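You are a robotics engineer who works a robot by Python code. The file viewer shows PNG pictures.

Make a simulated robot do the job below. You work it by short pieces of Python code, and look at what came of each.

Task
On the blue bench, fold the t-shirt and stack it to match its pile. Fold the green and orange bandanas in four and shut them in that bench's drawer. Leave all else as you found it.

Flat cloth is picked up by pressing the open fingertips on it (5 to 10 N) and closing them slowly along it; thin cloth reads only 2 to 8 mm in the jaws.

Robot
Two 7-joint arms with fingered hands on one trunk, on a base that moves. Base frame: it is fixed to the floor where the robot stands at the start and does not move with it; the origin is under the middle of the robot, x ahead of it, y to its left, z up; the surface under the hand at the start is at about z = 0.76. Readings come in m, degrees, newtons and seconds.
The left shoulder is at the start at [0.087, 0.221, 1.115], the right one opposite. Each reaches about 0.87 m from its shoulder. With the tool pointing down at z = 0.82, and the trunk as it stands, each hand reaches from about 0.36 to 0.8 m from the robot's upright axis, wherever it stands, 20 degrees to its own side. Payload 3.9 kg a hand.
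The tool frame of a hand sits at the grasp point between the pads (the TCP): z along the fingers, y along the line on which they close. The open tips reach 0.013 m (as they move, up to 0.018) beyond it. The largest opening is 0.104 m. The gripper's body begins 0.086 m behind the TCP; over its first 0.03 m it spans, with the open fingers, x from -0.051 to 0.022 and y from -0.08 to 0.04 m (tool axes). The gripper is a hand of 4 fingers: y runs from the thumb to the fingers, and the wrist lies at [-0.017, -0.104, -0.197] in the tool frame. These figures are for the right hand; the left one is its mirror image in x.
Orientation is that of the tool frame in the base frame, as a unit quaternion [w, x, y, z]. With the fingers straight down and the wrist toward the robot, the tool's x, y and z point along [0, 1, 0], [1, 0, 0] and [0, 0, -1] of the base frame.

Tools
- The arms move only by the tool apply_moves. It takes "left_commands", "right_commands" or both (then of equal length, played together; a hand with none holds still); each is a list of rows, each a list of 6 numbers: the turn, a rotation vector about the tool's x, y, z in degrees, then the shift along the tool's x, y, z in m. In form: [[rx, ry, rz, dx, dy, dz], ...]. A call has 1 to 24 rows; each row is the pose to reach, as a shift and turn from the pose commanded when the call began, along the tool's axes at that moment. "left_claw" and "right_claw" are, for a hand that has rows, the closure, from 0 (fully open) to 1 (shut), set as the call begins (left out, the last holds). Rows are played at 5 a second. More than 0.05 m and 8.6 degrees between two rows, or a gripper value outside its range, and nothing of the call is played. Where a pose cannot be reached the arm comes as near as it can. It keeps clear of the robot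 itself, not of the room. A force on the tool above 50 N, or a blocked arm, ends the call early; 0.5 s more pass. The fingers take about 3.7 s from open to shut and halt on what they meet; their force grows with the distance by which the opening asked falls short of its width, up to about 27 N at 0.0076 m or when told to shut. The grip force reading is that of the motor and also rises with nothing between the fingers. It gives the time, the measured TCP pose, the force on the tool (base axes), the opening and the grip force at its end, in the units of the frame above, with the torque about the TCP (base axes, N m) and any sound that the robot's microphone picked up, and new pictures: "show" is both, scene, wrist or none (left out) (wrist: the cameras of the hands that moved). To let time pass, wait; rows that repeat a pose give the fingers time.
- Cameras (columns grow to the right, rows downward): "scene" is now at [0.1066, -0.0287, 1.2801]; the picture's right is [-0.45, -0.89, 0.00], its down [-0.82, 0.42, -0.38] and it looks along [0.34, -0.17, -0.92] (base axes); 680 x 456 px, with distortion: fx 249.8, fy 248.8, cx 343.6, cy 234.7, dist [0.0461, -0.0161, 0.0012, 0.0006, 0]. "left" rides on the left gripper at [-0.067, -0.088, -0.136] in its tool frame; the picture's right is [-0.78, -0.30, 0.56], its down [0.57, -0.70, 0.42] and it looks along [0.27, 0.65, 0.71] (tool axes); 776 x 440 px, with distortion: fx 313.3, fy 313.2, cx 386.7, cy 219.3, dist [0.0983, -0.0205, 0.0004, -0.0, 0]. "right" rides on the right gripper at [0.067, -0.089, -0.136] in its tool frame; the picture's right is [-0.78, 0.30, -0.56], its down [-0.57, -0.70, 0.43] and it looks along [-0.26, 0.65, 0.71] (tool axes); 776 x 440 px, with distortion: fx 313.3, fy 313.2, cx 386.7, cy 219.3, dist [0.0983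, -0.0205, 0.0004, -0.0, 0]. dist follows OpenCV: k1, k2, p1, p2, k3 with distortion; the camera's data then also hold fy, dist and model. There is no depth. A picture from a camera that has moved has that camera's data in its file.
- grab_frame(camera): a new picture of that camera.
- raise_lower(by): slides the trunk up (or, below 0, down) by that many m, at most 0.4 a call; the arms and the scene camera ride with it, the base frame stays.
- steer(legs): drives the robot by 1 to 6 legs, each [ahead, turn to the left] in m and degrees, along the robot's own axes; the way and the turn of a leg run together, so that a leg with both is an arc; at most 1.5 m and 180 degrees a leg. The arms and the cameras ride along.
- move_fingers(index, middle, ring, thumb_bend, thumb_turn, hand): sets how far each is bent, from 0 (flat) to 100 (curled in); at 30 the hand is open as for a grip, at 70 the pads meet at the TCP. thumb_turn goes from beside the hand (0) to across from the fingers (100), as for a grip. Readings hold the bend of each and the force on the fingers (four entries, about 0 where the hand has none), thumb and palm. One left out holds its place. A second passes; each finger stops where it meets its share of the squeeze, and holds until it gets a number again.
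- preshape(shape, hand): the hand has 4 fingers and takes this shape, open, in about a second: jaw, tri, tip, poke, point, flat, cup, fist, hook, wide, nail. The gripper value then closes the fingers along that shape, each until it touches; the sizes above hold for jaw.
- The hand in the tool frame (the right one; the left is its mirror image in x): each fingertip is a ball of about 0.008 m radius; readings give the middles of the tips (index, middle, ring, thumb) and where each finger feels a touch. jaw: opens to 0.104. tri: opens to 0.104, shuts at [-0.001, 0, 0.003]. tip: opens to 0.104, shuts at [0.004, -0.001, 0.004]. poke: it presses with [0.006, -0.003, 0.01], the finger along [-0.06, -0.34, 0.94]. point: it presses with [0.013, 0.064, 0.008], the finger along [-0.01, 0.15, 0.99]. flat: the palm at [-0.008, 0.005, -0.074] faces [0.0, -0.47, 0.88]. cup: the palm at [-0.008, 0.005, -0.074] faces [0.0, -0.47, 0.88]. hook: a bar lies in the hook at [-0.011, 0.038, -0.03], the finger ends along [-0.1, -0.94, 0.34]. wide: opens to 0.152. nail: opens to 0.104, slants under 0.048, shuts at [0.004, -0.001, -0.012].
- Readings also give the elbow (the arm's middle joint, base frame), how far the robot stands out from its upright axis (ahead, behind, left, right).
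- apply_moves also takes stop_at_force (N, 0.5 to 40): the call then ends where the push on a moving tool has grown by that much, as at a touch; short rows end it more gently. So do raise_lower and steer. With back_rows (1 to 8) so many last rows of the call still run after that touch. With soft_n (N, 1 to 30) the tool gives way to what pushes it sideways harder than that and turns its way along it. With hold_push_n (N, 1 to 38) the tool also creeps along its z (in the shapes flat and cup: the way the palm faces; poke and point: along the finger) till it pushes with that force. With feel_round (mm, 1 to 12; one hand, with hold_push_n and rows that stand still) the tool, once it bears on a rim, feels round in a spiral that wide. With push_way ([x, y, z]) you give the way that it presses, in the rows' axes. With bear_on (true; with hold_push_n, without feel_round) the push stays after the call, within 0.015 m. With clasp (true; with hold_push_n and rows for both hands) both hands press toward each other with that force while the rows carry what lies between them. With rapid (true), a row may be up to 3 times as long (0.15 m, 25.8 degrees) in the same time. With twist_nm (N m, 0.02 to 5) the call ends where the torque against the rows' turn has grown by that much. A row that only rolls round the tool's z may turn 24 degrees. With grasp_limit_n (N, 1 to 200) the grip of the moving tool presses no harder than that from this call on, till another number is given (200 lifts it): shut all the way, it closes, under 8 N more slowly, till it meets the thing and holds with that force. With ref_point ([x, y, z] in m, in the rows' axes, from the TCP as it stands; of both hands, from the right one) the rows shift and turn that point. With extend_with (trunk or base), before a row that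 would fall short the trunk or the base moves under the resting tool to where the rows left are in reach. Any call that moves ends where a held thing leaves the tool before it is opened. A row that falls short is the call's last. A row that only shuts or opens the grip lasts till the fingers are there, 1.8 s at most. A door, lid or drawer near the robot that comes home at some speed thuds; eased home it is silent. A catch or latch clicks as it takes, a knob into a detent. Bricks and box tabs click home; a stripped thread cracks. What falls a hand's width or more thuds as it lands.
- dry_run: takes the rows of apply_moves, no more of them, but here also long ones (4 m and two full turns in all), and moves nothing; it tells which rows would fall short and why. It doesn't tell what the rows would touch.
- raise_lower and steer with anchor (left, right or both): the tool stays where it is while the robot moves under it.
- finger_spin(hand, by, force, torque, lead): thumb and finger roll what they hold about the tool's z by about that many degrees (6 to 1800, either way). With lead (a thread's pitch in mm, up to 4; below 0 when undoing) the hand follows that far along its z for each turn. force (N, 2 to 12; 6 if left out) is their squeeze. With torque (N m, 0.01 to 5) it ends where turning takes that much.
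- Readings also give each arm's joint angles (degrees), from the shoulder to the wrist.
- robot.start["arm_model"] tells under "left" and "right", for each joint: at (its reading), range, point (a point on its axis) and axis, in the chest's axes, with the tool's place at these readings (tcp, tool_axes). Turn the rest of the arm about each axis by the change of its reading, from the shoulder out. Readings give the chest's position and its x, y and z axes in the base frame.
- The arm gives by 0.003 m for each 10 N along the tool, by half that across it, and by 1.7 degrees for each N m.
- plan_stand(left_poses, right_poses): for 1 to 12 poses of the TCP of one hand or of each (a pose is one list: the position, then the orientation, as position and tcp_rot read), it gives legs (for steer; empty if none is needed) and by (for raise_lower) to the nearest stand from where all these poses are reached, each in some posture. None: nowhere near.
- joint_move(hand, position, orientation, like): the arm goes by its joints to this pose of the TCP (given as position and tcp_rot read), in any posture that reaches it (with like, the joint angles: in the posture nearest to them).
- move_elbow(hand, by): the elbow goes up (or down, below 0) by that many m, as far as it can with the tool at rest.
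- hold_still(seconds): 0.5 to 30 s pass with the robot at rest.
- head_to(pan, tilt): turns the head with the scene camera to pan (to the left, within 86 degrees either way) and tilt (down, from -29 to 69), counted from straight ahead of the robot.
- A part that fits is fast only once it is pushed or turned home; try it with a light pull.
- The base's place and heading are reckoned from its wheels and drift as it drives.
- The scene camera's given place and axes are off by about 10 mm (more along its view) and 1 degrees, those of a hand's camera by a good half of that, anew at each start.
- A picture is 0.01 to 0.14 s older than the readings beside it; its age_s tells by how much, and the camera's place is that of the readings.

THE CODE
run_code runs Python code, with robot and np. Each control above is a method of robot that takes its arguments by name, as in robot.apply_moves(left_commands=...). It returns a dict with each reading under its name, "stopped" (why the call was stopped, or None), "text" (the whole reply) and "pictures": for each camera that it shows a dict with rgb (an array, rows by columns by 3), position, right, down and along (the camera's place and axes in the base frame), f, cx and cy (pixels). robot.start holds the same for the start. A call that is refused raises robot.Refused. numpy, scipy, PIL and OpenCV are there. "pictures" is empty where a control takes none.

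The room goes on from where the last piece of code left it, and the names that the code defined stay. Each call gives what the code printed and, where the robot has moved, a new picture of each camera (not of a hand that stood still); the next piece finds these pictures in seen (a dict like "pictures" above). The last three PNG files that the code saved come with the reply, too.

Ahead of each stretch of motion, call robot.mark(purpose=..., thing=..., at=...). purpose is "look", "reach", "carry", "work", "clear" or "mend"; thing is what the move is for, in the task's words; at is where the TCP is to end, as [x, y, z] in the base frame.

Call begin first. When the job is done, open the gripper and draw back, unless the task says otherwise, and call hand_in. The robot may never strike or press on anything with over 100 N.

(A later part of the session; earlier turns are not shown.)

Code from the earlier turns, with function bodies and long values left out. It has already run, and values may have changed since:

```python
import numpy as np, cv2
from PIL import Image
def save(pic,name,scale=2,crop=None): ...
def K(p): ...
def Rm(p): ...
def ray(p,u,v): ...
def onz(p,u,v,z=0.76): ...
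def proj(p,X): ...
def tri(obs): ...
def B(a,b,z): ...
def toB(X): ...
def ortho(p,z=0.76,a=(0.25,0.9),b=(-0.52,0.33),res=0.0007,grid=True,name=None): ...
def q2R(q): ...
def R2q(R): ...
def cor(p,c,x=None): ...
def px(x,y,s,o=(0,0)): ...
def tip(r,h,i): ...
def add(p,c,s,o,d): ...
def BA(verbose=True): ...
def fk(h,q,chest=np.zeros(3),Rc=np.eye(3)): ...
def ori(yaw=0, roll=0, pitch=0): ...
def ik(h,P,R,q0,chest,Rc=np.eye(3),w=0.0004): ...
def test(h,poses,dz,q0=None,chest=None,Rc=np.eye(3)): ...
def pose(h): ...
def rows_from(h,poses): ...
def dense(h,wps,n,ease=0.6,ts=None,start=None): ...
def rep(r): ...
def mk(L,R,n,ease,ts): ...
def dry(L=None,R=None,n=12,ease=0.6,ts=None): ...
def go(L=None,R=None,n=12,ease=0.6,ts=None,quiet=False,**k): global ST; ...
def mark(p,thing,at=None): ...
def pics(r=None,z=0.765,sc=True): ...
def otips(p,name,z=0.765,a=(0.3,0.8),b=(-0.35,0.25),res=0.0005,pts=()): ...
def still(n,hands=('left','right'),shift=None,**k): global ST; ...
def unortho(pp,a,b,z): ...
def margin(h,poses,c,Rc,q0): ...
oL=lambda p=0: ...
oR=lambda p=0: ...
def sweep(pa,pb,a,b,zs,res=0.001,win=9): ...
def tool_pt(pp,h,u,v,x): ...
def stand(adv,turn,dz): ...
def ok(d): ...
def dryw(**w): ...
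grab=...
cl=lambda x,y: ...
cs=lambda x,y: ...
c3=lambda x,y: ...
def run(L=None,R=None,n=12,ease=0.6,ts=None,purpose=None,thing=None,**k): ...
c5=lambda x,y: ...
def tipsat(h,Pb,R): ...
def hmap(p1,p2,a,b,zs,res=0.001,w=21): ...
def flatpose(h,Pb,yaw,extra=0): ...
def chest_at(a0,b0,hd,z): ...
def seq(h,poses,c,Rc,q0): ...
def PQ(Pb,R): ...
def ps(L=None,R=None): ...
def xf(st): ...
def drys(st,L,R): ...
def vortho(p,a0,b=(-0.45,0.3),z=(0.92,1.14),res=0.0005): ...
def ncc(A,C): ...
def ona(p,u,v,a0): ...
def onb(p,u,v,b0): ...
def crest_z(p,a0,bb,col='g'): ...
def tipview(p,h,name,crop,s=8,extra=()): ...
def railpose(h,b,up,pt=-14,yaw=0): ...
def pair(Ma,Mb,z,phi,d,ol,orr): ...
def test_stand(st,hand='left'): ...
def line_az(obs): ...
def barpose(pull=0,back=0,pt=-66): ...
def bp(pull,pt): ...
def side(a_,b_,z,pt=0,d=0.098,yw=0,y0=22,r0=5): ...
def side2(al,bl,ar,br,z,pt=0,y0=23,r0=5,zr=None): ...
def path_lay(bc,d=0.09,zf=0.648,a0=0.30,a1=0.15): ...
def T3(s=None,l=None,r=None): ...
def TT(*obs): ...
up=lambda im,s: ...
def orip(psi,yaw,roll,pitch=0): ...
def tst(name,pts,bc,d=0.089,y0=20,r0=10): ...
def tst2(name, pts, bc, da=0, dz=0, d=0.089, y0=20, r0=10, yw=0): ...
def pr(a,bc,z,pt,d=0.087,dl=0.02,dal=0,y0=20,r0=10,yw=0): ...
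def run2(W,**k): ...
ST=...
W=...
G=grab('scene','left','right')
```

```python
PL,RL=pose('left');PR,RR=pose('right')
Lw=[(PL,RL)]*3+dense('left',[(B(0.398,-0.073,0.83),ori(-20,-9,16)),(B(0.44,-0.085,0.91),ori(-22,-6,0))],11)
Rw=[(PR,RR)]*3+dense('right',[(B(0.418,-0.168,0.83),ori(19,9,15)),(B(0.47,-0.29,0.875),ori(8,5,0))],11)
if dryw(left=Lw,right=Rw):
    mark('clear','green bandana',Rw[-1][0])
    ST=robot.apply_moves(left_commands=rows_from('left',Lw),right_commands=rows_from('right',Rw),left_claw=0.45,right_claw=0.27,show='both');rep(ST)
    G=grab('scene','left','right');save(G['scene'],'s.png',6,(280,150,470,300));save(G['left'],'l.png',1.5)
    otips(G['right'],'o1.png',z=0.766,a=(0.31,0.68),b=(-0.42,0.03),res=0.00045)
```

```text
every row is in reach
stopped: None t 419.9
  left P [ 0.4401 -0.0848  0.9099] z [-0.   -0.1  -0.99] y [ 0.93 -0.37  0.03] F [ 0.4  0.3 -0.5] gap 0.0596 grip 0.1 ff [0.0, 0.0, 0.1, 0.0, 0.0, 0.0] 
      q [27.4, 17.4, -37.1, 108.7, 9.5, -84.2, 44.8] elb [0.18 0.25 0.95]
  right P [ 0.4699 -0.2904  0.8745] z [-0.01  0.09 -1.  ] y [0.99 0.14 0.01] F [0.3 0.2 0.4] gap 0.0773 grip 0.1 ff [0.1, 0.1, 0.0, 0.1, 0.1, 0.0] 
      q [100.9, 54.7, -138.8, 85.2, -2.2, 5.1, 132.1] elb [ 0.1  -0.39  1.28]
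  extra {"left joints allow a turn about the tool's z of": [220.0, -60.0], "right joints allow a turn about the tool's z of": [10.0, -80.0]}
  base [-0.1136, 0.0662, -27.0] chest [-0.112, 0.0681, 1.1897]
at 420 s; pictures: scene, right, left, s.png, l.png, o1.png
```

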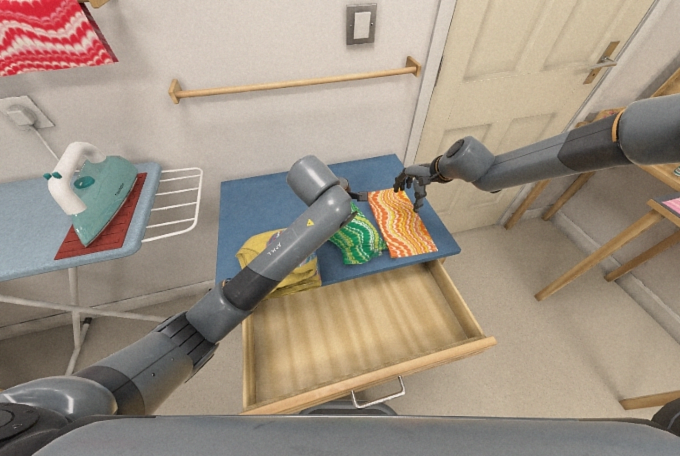

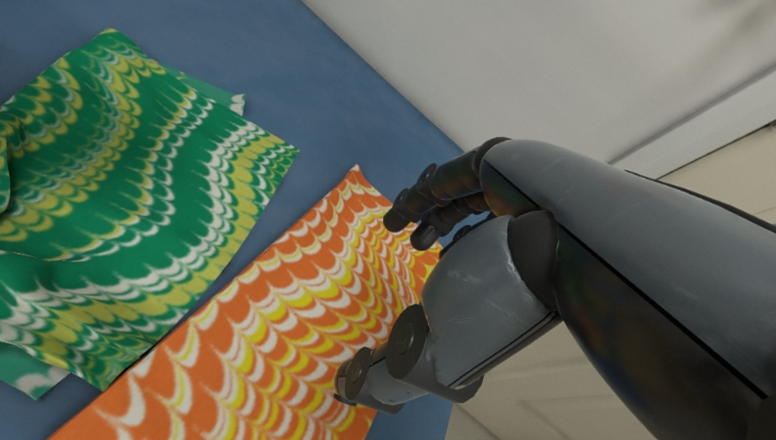

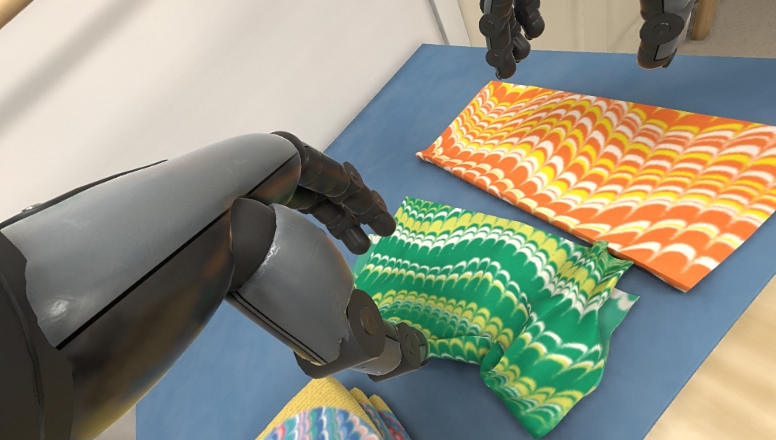

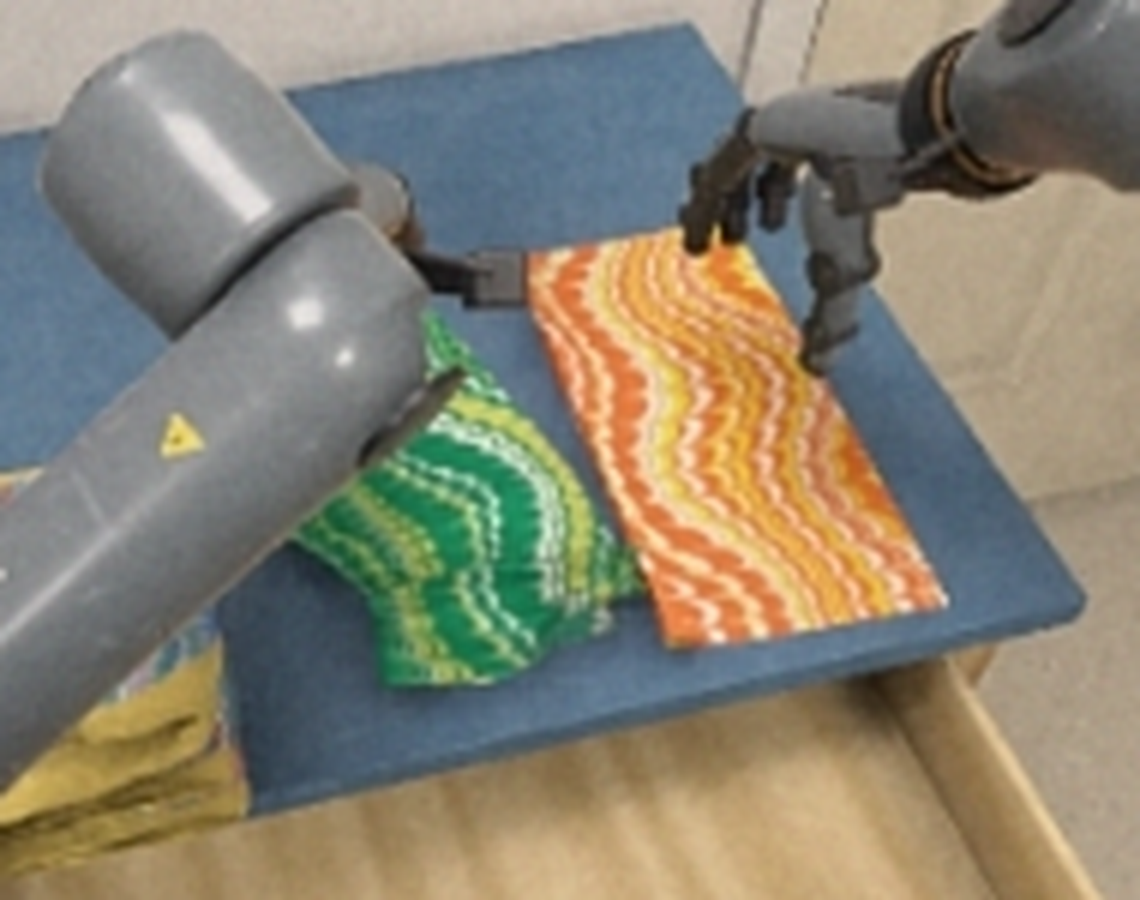

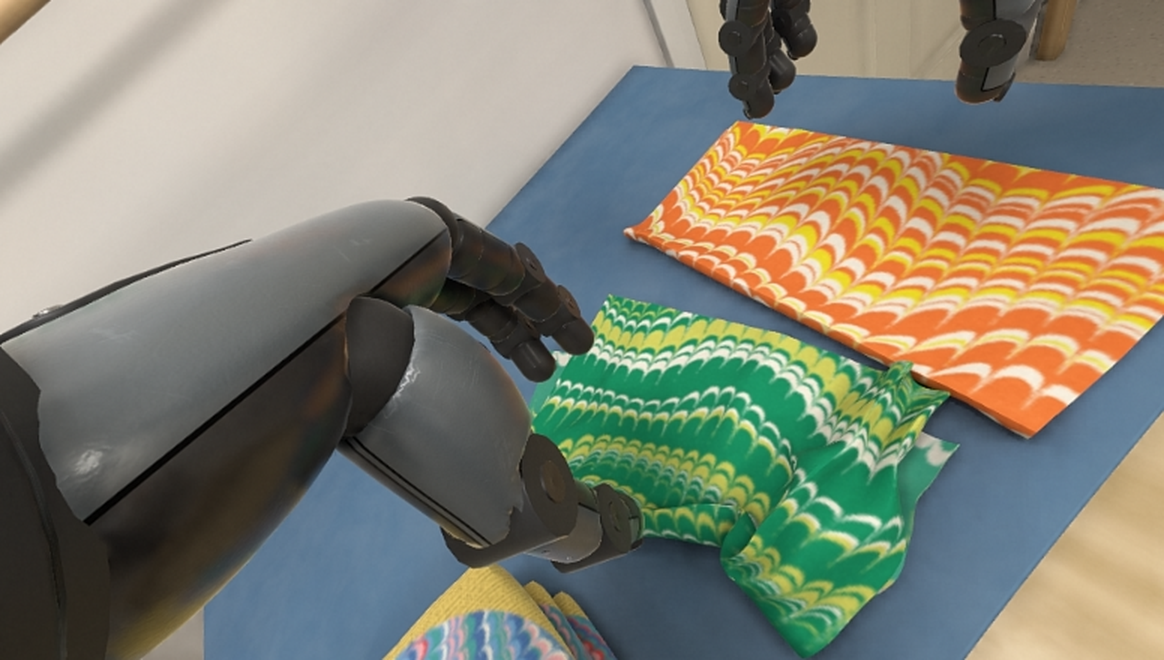

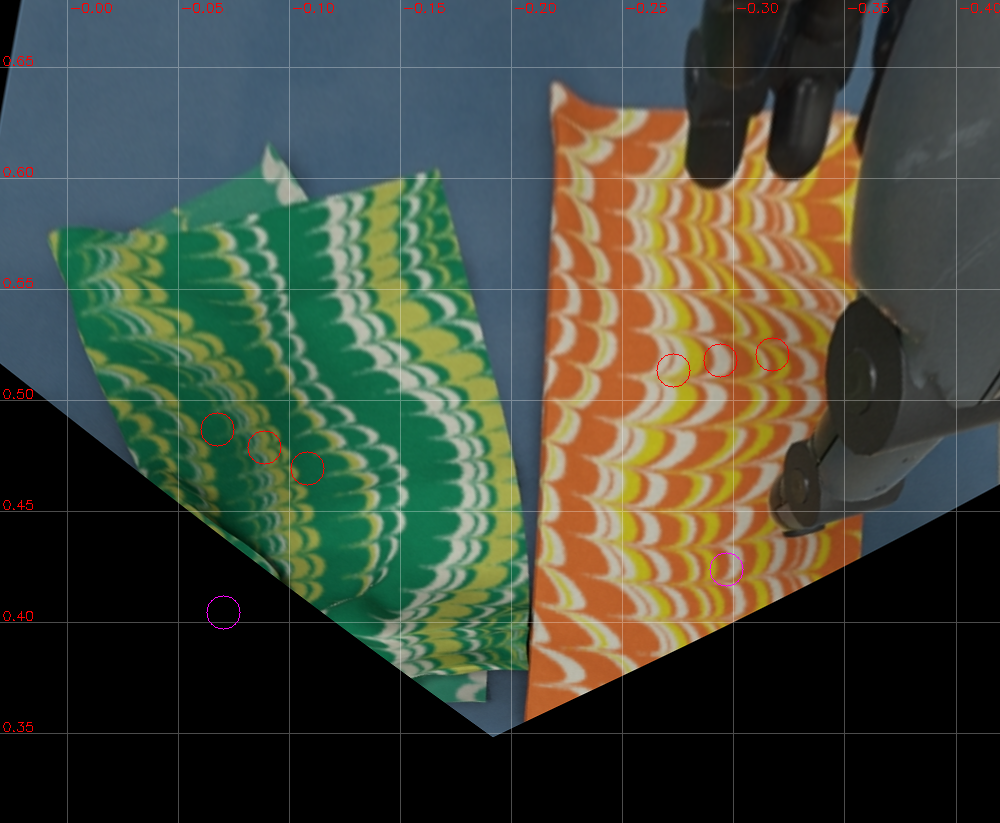

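```python
ims=[ortho(G[c],0.768,(0.32,0.68),(-0.39,-0.19),0.0004) for c in ('left','right','scene')]
Image.fromarray(np.hstack(ims)).save('o1.png')
S_,L_,R_=G['scene'],G['left'],G['right']
print('far right',TT((L_,*px(737,121,1.5)),(S_,*px(730,218,6,(280,150)))))
print('horn',TT((L_,*px(624,232,1.5)),(R_,357,164.5)))
print('near left',TT((L_,*px(1029,437,1.5)),(S_,*px(670,648,6,(280,150)))))
print(robot.start['arm_model']['right'] if False else [ (j['range']) for j in robot.start['arm_model']['right']['joints']] if 'joints' in robot.start['arm_model']['right'] else robot.start['arm_model']['right'].keys())
```

```text
far right (array([ 0.641, -0.37 ,  0.763]), array([0.0004, 0.0004]))
horn (array([ 0.637, -0.22 ,  0.776]), array([0.003, 0.003]))
near left (array([ 0.35 , -0.214,  0.767]), array([0.0007, 0.0007]))
dict_keys(['at', 'range', 'point', 'axis', 'slides', 'tcp', 'tool_axes'])
at 420 s; pictures: o1.png
```

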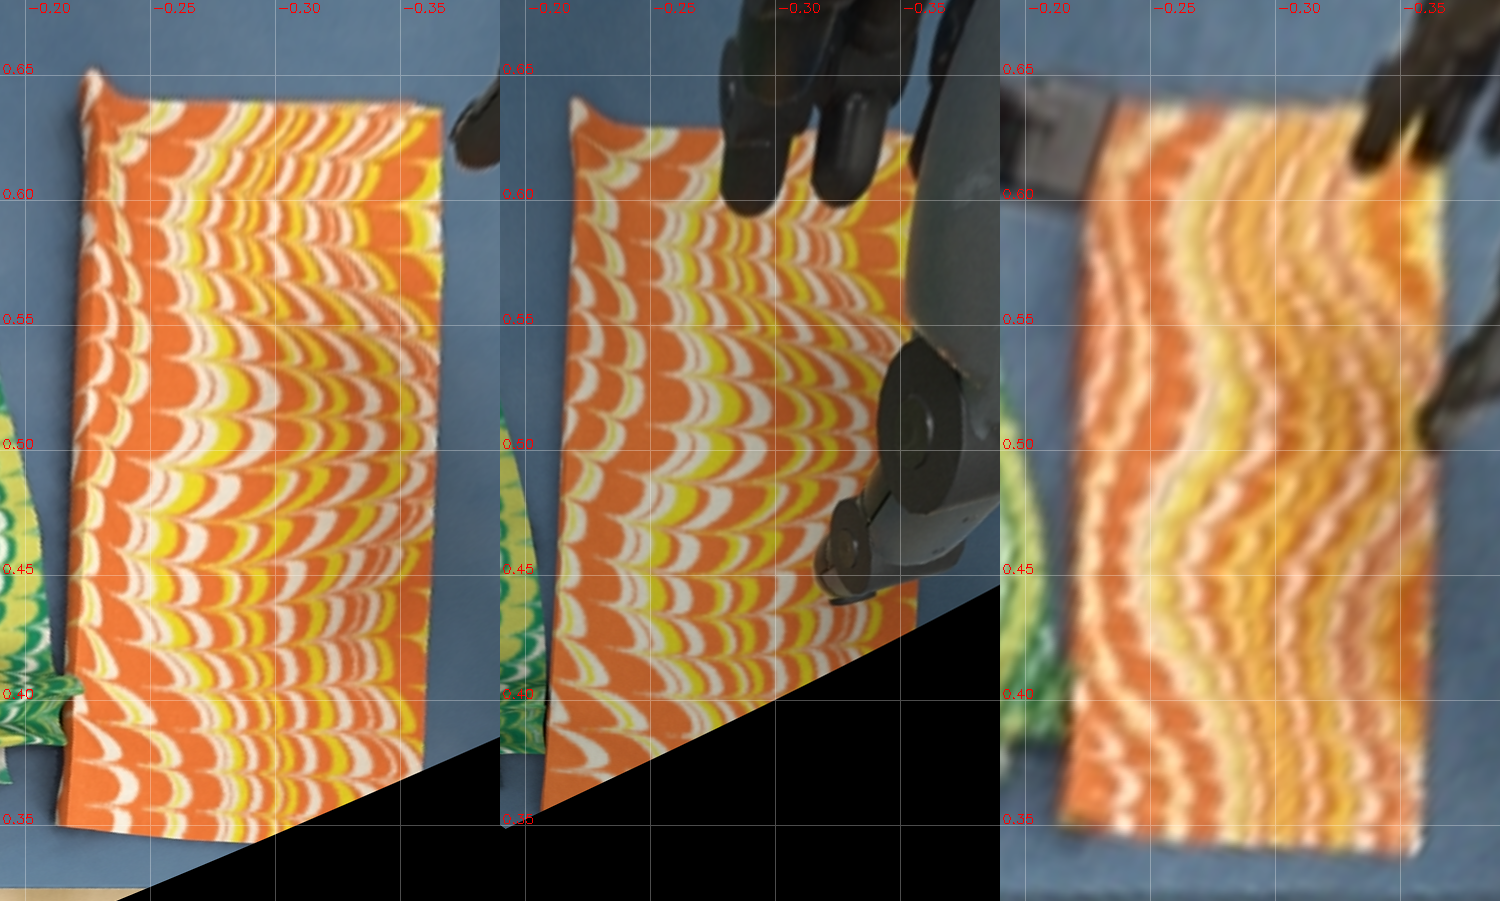

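```python
am=robot.start['arm_model']['right'];print(am['range'])
Rp=[(B(0.486,-0.323,0.80),ori(1,5,0)),(B(0.486,-0.323,0.773),ori(1,5,0)),(B(0.486,-0.323,0.81),ori(10,22,0))]
dryw(right=Rp)
Lp=[(B(0.47,-0.15,0.88),ori(-20,-6,0)),(B(0.493,-0.2,0.86),ori(-15,-6,0)),(B(0.493,-0.2,0.86),ori(-15,-6,0)),(B(0.493,-0.235,0.80),ori(-12,-6,0)),(B(0.493,-0.235,0.774),ori(-12,-6,0))]
dryw(left=Lp,right=Rp+[Rp[-1]]*2)
```

```text
[[-66.0, 170.0], [-23.0, 147.0], [-147.0, 147.0], [2.0, 144.0], [-164.0, 164.0], [-115.0, 115.0], [-172.0, 172.0]]
every row is in reach
every row is in reach
at 420 s; pictures: scene
```

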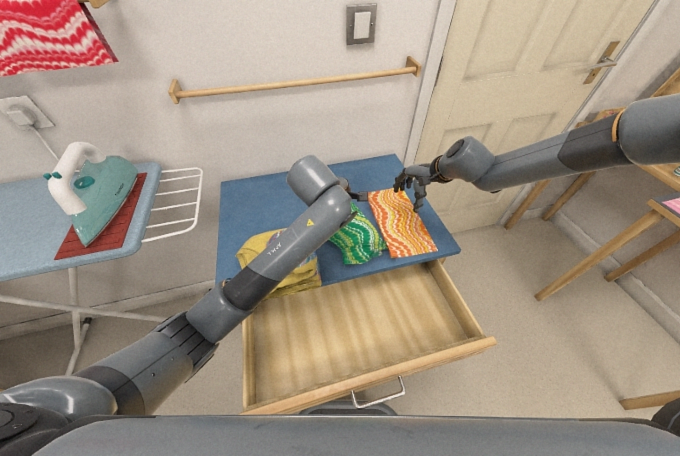

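```python
mark('reach','orange bandana',B(0.486,-0.323,0.775))
ST=robot.move_elbow(hand='right',by=-0.15);rep(ST)
run([(B(0.455,-0.115,0.895),ori(-22,-6,0)),(B(0.475,-0.15,0.875),ori(-22,-6,0))],[(B(0.484,-0.318,0.825),ori(3,5,0)),(B(0.486,-0.323,0.783),ori(1,5,0))],n=8,purpose='reach',thing='orange bandana')
still(6,hands=('right',),shift={'right':B(0,0,-0.005)},_m=2,hold_push_n=7,show='wrist')
G0=grab('left','right')
otips(G0['right'],'o1.png',z=0.766,a=(0.38,0.66),b=(-0.40,-0.19),res=0.0003)
save(G0['left'],'l.png',1.8)
print([toB(tip(ST,'right',i)).round(4) for i in range(4)])
```

```text
stopped: None t 422.6
  left P [ 0.4399 -0.0849  0.9099] z [-0.   -0.1  -0.99] y [ 0.93 -0.37  0.03] F [ 0.5  0.2 -0.5] gap 0.0596 grip 0.2 ff [0.0, 0.0, 0.0, 0.0, 0.1, 0.1] 
      q [27.4, 17.3, -37.0, 108.7, 9.5, -84.3, 44.8] elb [0.18 0.25 0.95]
  right P [ 0.4697 -0.2906  0.8747] z [ 0.    0.09 -1.  ] y [0.99 0.14 0.01] F [ 0.1 -0.1  0.3] gap 0.0773 grip 0.0 ff [0.0, 0.0, 0.0, 0.0, 0.1, 0.0] 
      q [61.3, 62.3, -76.2, 96.8, 62.3, -37.4, 37.8] elb [ 0.04 -0.44  1.16]
  extra {'right hand out of reach, approached as far as the arm can': 'row 1'}
  base [-0.1136, 0.0662, -27.0] chest [-0.1119, 0.0681, 1.1887]
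stopped: None t 425.0
  left P [ 0.4756 -0.1498  0.8754] z [ 0.   -0.11 -0.99] y [ 0.93 -0.37  0.04] F [ 0.4  0.5 -0.5] gap 0.0596 grip 0.1 ff [0.0, 0.1, 0.0, 0.1, 0.1, 0.0] 
      q [37.5, 13.7, -43.7, 90.0, 10.6, -74.2, 50.8] elb [0.21 0.21 0.98]
  right P [ 0.4858 -0.3226  0.7828] z [-0.    0.09 -1.  ] y [1.   0.02 0.  ] F [ 0.  -0.1  0.3] gap 0.0773 grip 0.1 ff [0.0, 0.1, 0.0, 0.1, 0.1, 0.0] 
      q [54.9, 52.4, -77.7, 80.6, 54.9, -31.1, 41.5] elb [ 0.06 -0.42  1.11]
  extra {"left joints allow a turn about the tool's z of": [120.0, -80.0], "right joints allow a turn about the tool's z of": [90.0, -10.0]}
  base [-0.1136, 0.0662, -27.0] chest [-0.1118, 0.0679, 1.1891]
stopped: None t 426.4
  left P [ 0.4753 -0.1491  0.8763] z [ 0.   -0.11 -0.99] y [ 0.93 -0.37  0.04] F [ 0.4  0.3 -0.3] gap 0.0596 grip 0.1 ff [0.1, 0.1, 0.1, 0.1, 0.0, 0.1] 
      q [37.6, 13.6, -43.6, 89.9, 10.7, -74.2, 50.7] elb [0.21 0.21 0.98]
  right P [ 0.4868 -0.3215  0.772 ] z [ 0.01  0.09 -1.  ] y [1.   0.02 0.01] F [-0.7  0.6  8.2] gap 0.0767 grip 0.2 ff [0.1, 0.1, 0.0, 0.1, 0.1, 0.1] 
      q [53.8, 51.0, -77.6, 78.7, 53.4, -29.6, 41.8] elb [ 0.06 -0.41  1.1 ]
  extra {'left_mean force': [0.41, 0.29, -0.37], 'right_mean force': [-0.26, 0.53, 4.7], "right joints allow a turn about the tool's z of": [90.0, -10.0]}
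  base [-0.1136, 0.0662, -27.0] chest [-0.1129, 0.0687, 1.1893]
[array([ 0.5318, -0.3093,  0.7697]), array([ 0.5323, -0.3312,  0.768 ]), array([ 0.534 , -0.3543,  0.7697]), array([ 0.4401, -0.3224,  0.7685])]
at 426 s; pictures: scene, right, left, o1.png, l.png
```

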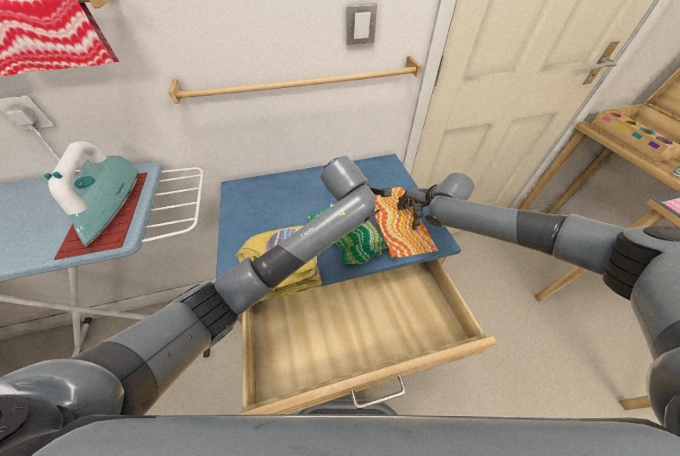

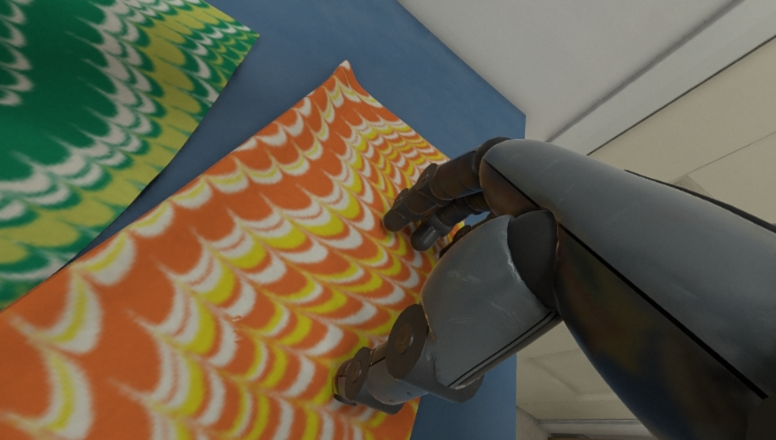

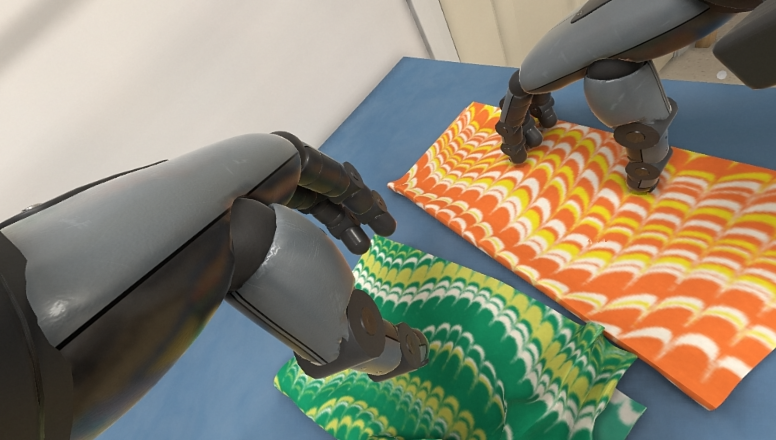

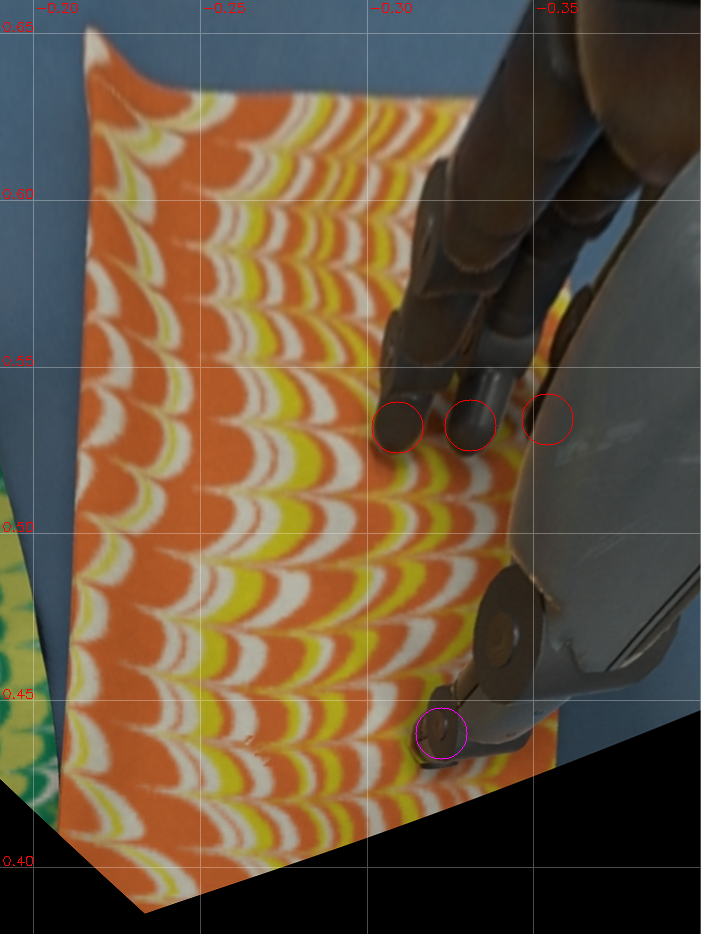

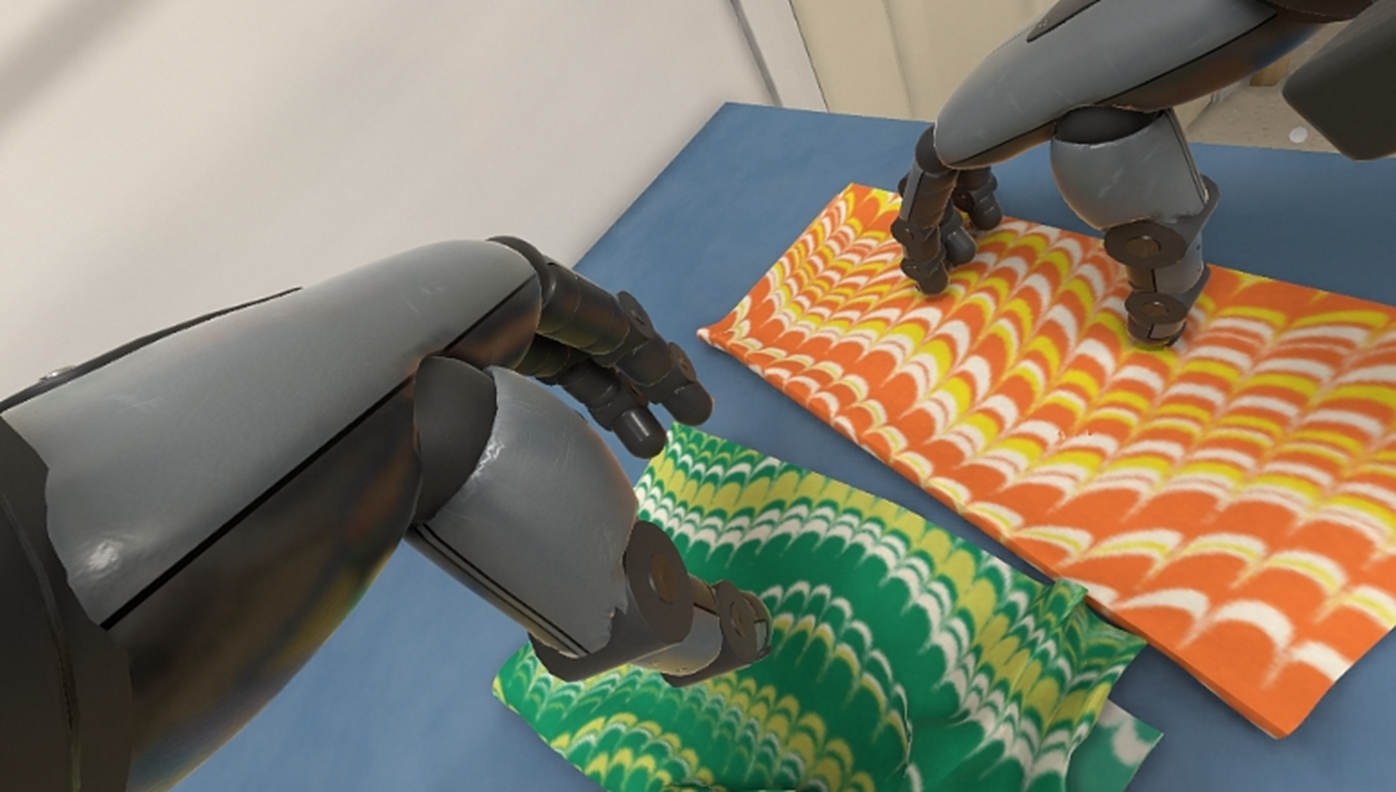

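```python
still(8,hands=('right',),hold_push_n=7,right_claw=0.65,show='wrist')
G=grab('scene','left','right')
save(G['left'],'l.png',3,(370,70,776,420));save(G['right'],'r.png',1.6);save(G['scene'],'s.png',8,(345,170,465,275))
```

```text
stopped: None t 429.3
  left P [ 0.4755 -0.1492  0.8762] z [ 0.   -0.11 -0.99] y [ 0.93 -0.37  0.04] F [ 0.2  0.5 -0.2] gap 0.0596 grip 0.1 ff [0.0, 0.0, 0.1, 0.0, 0.1, 0.0] 
      q [37.6, 13.6, -43.6, 89.9, 10.7, -74.2, 50.7] elb [0.21 0.21 0.98]
  right P [ 0.4876 -0.3216  0.7721] z [ 0.    0.09 -1.  ] y [1.   0.02 0.01] F [2.1 0.2 8.1] gap 0.012 grip 0.9 ff [0.1, 0.0, 0.0, 0.0, 0.0, 0.1] 
      q [54.1, 50.8, -77.7, 78.4, 54.0, -29.9, 41.3] elb [ 0.06 -0.41  1.1 ]
  extra {'left_mean force': [0.32, 0.25, -0.33], 'right_mean force': [1.52, -0.48, 6.52], "right joints allow a turn about the tool's z of": [90.0, -10.0]}
  base [-0.1136, 0.0662, -27.0] chest [-0.1125, 0.0686, 1.1893]
at 429 s; pictures: scene, right, l.png, r.png, s.png
```

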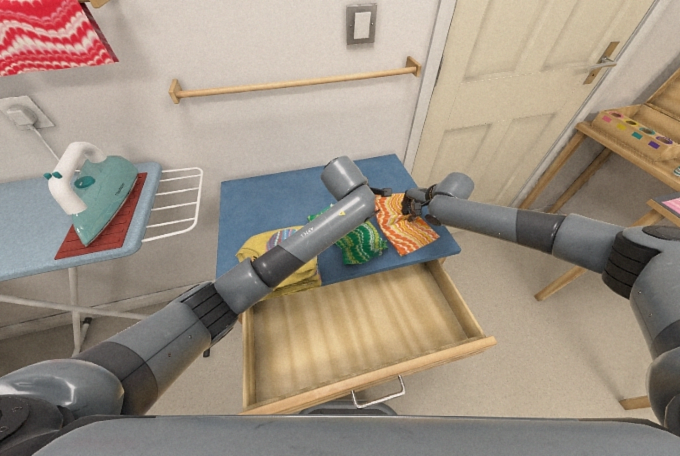

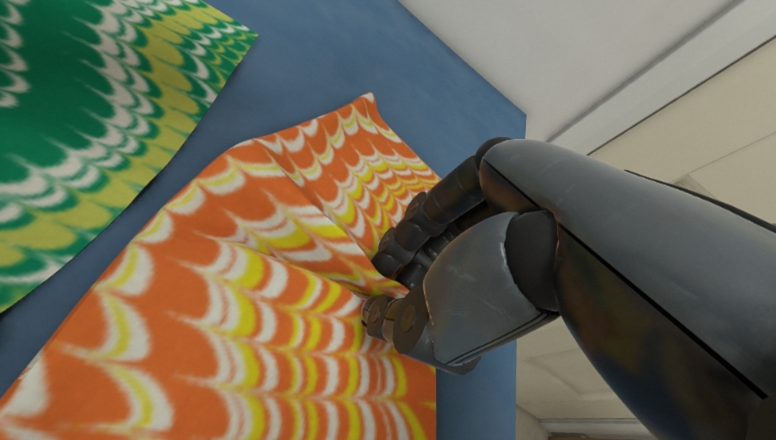

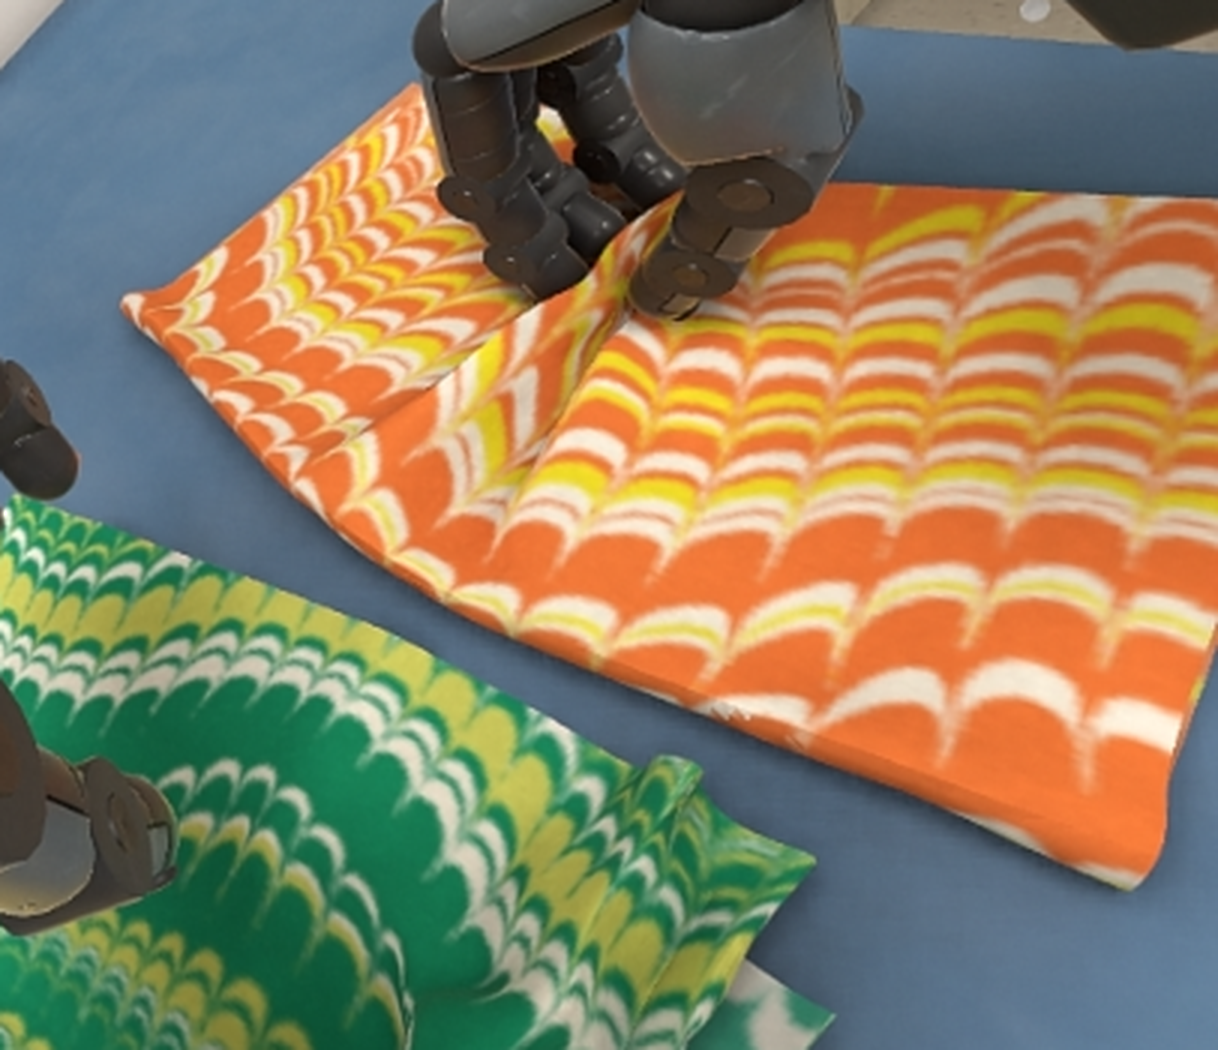

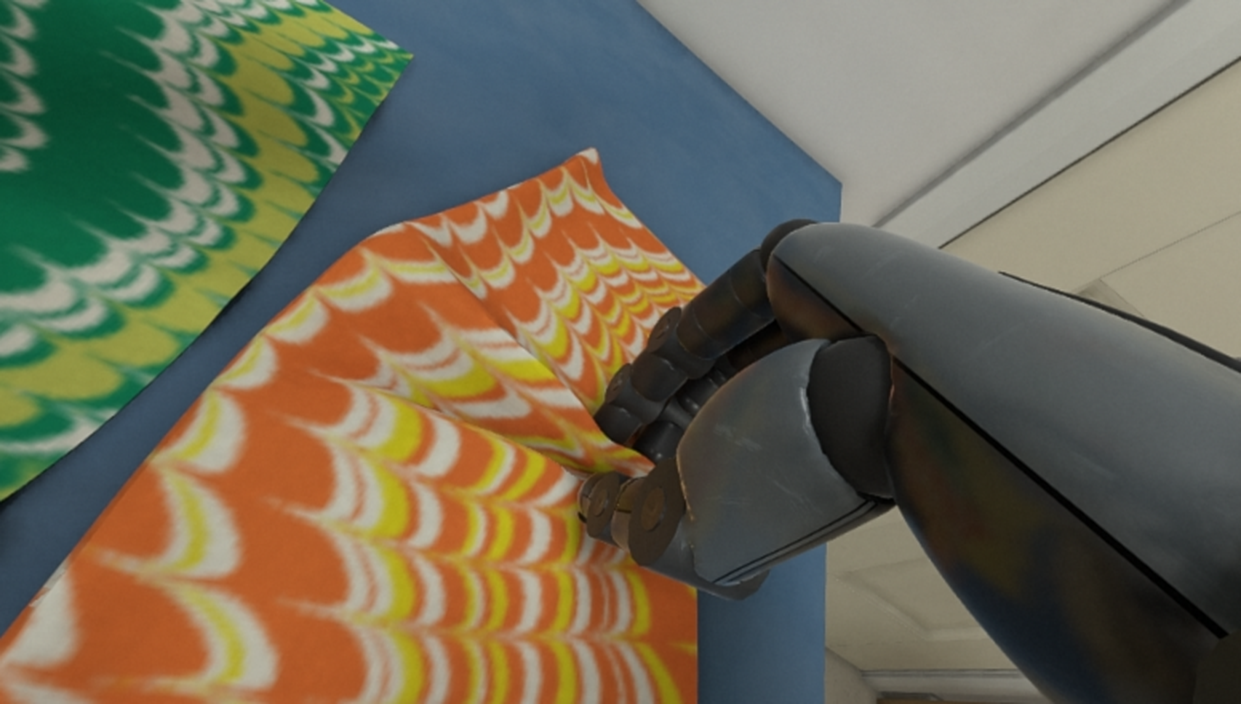

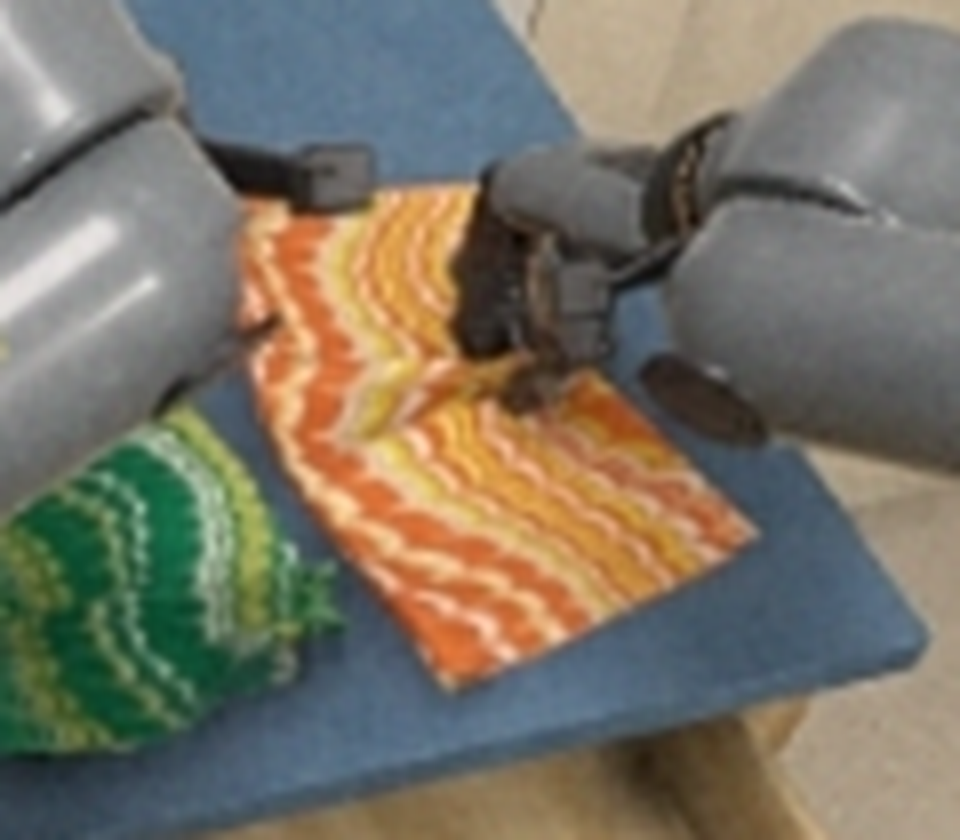

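```python
still(6,hands=('right',),hold_push_n=7,right_claw=1,show='wrist')
G=grab('scene','left','right')
print(ST['right_fingertips'],ST['right_bend'])
save(G['left'],'l.png',6,(480,80,680,260))
ims=[ortho(G[c],0.770,(0.33,0.68),(-0.39,-0.17),0.0004) for c in ('left','right')]
Image.fromarray(np.hstack(ims)).save('o1.png')
```

```text
stopped: None t 431.2
  left P [ 0.4756 -0.1492  0.8761] z [ 0.   -0.11 -0.99] y [ 0.93 -0.37  0.04] F [ 0.4  0.3 -0.3] gap 0.0596 grip 0.0 ff [0.0, 0.0, 0.0, 0.1, 0.0, 0.0] 
      q [37.6, 13.6, -43.6, 89.9, 10.7, -74.2, 50.7] elb [0.21 0.21 0.98]
  right P [ 0.4875 -0.3212  0.7725] z [ 0.01  0.09 -1.  ] y [1.   0.02 0.01] F [1.7 0.2 7.6] gap 0.0 grip 26.6 ff [0.0, 0.1, 0.0, 0.0, 0.1, 0.0] 
      q [54.0, 50.9, -77.6, 78.6, 54.0, -29.9, 41.4] elb [ 0.06 -0.41  1.1 ]
  extra {'left_mean force': [0.33, 0.26, -0.33], 'right_mean force': [0.92, 0.32, 7.5], "right joints allow a turn about the tool's z of": [90.0, -10.0]}
  base [-0.1136, 0.0662, -27.0] chest [-0.1125, 0.0685, 1.1893]
[[0.0073, 0.0028, 0.0048], [-0.0112, 0.0047, 0.0032], [-0.0289, 0.0013, -0.0002], [-0.0011, -0.0091, 0.0014]] [70.0, 71.0, 72.0, 67.0, 100.0]
at 431 s; pictures: scene, right, l.png, o1.png
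```

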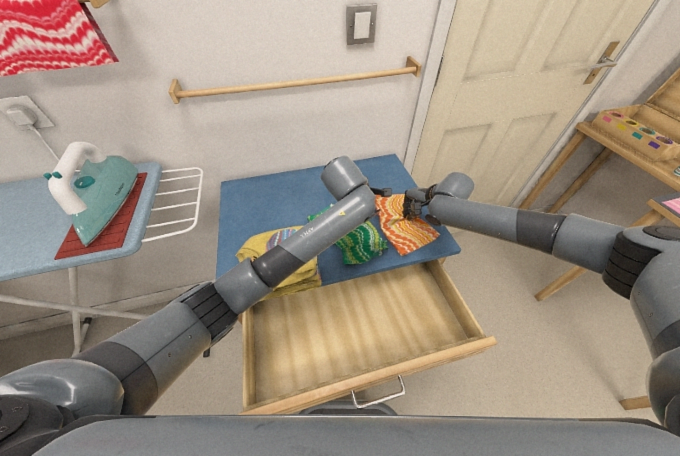

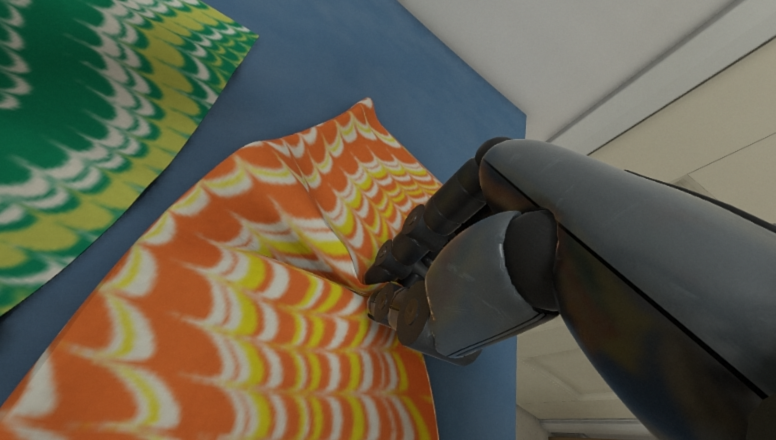

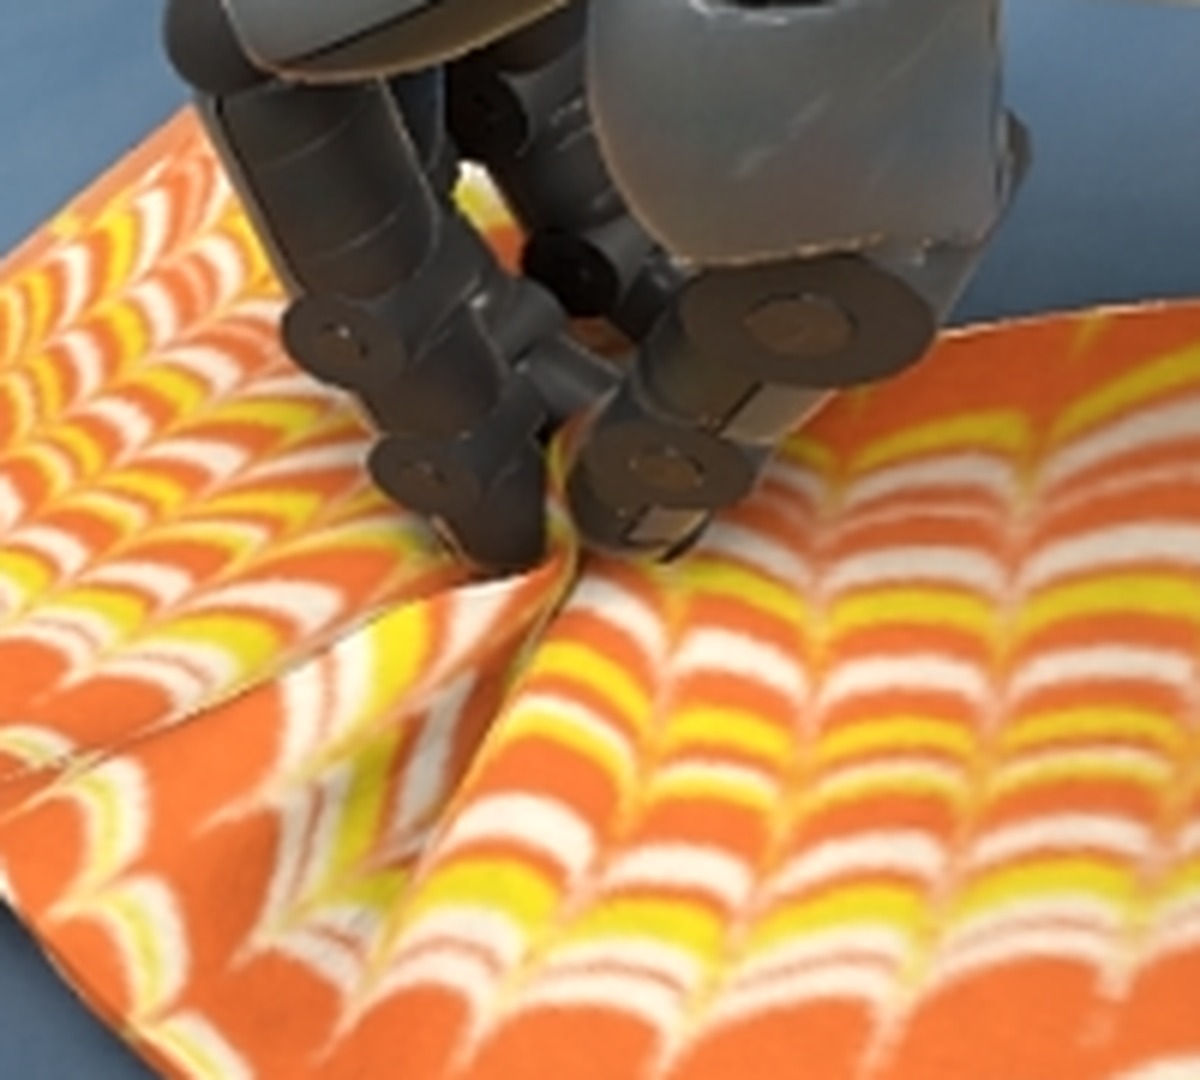

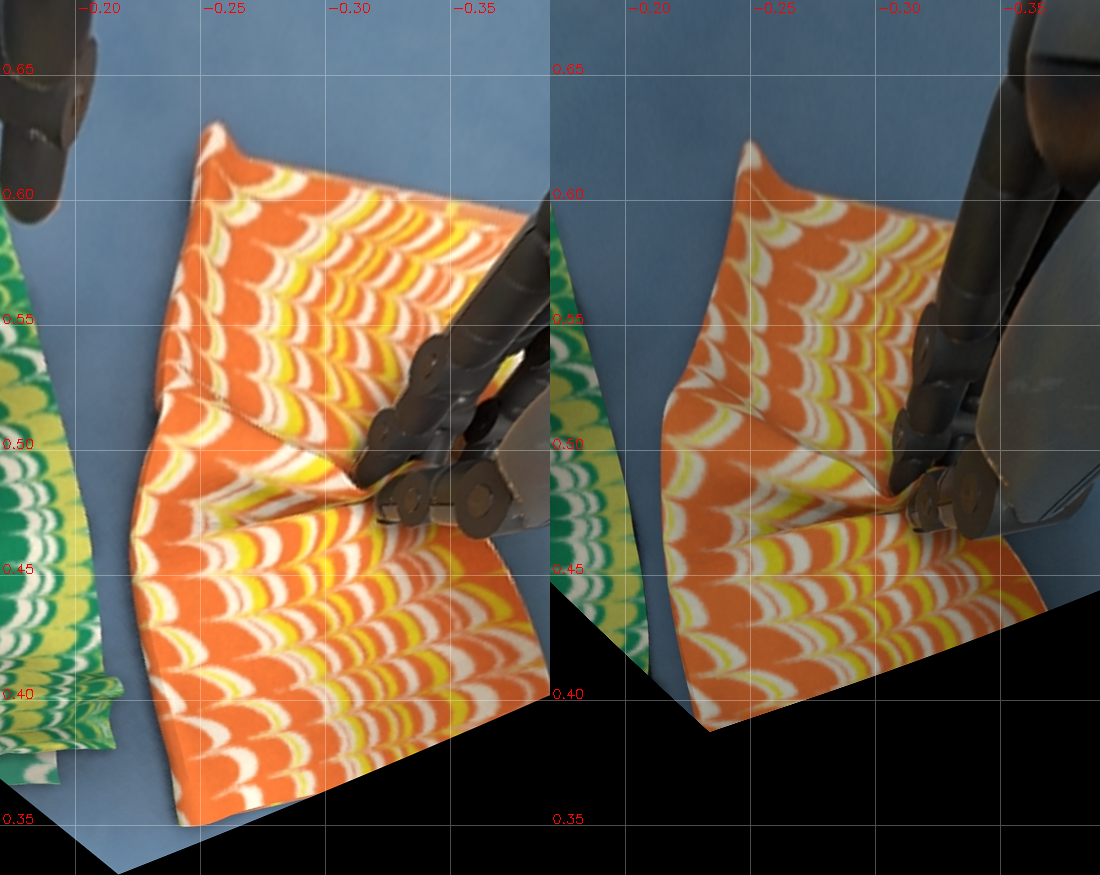

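```python
run([(B(0.483,-0.17,0.868),ori(-20,-6,0)),(B(0.49,-0.222,0.835),ori(-14,-6,0))],[(B(0.487,-0.322,0.795),ori(4,10,0)),(B(0.487,-0.326,0.812),ori(10,22,0))],n=10,purpose='reach',thing='orange bandana',show='both')
G=grab('scene','left','right')
ims=[ortho(G[c],0.772,(0.33,0.66),(-0.41,-0.17),0.0004) for c in ('left','right')]
Image.fromarray(np.hstack(ims)).save('o1.png')
save(G['left'],'l.png',1.8);save(G['right'],'r.png',1.8)
```

```text
stopped: None t 433.7
  left P [ 0.4908 -0.223   0.8347] z [-0.   -0.11 -0.99] y [ 0.97 -0.24  0.02] F [ 0.6  0.5 -0.4] gap 0.0596 grip 0.0 ff [0.0, 0.0, 0.0, 0.0, 0.0, 0.0] 
      q [51.7, 6.5, -56.9, 66.1, 13.6, -66.9, 69.9] elb [0.23 0.15 1.02]
  right P [ 0.4851 -0.3269  0.8072] z [-0.01  0.37 -0.93] y [0.99 0.16 0.06] F [ 0.8 -0.2  0.1] gap 0.0 grip 26.6 ff [0.0, 0.0, 0.0, 0.0, 0.0, 0.0] 
      q [53.4, 52.4, -65.1, 70.8, 104.3, -33.7, -7.1] elb [ 0.06 -0.42  1.11]
  extra {"left joints allow a turn about the tool's z of": [90.0, -40.0], "right joints allow a turn about the tool's z of": [0.0, -30.0]}
  base [-0.1136, 0.0662, -27.0] chest [-0.112, 0.0678, 1.189]
at 434 s; pictures: scene, right, left, o1.png, l.png, r.png
```

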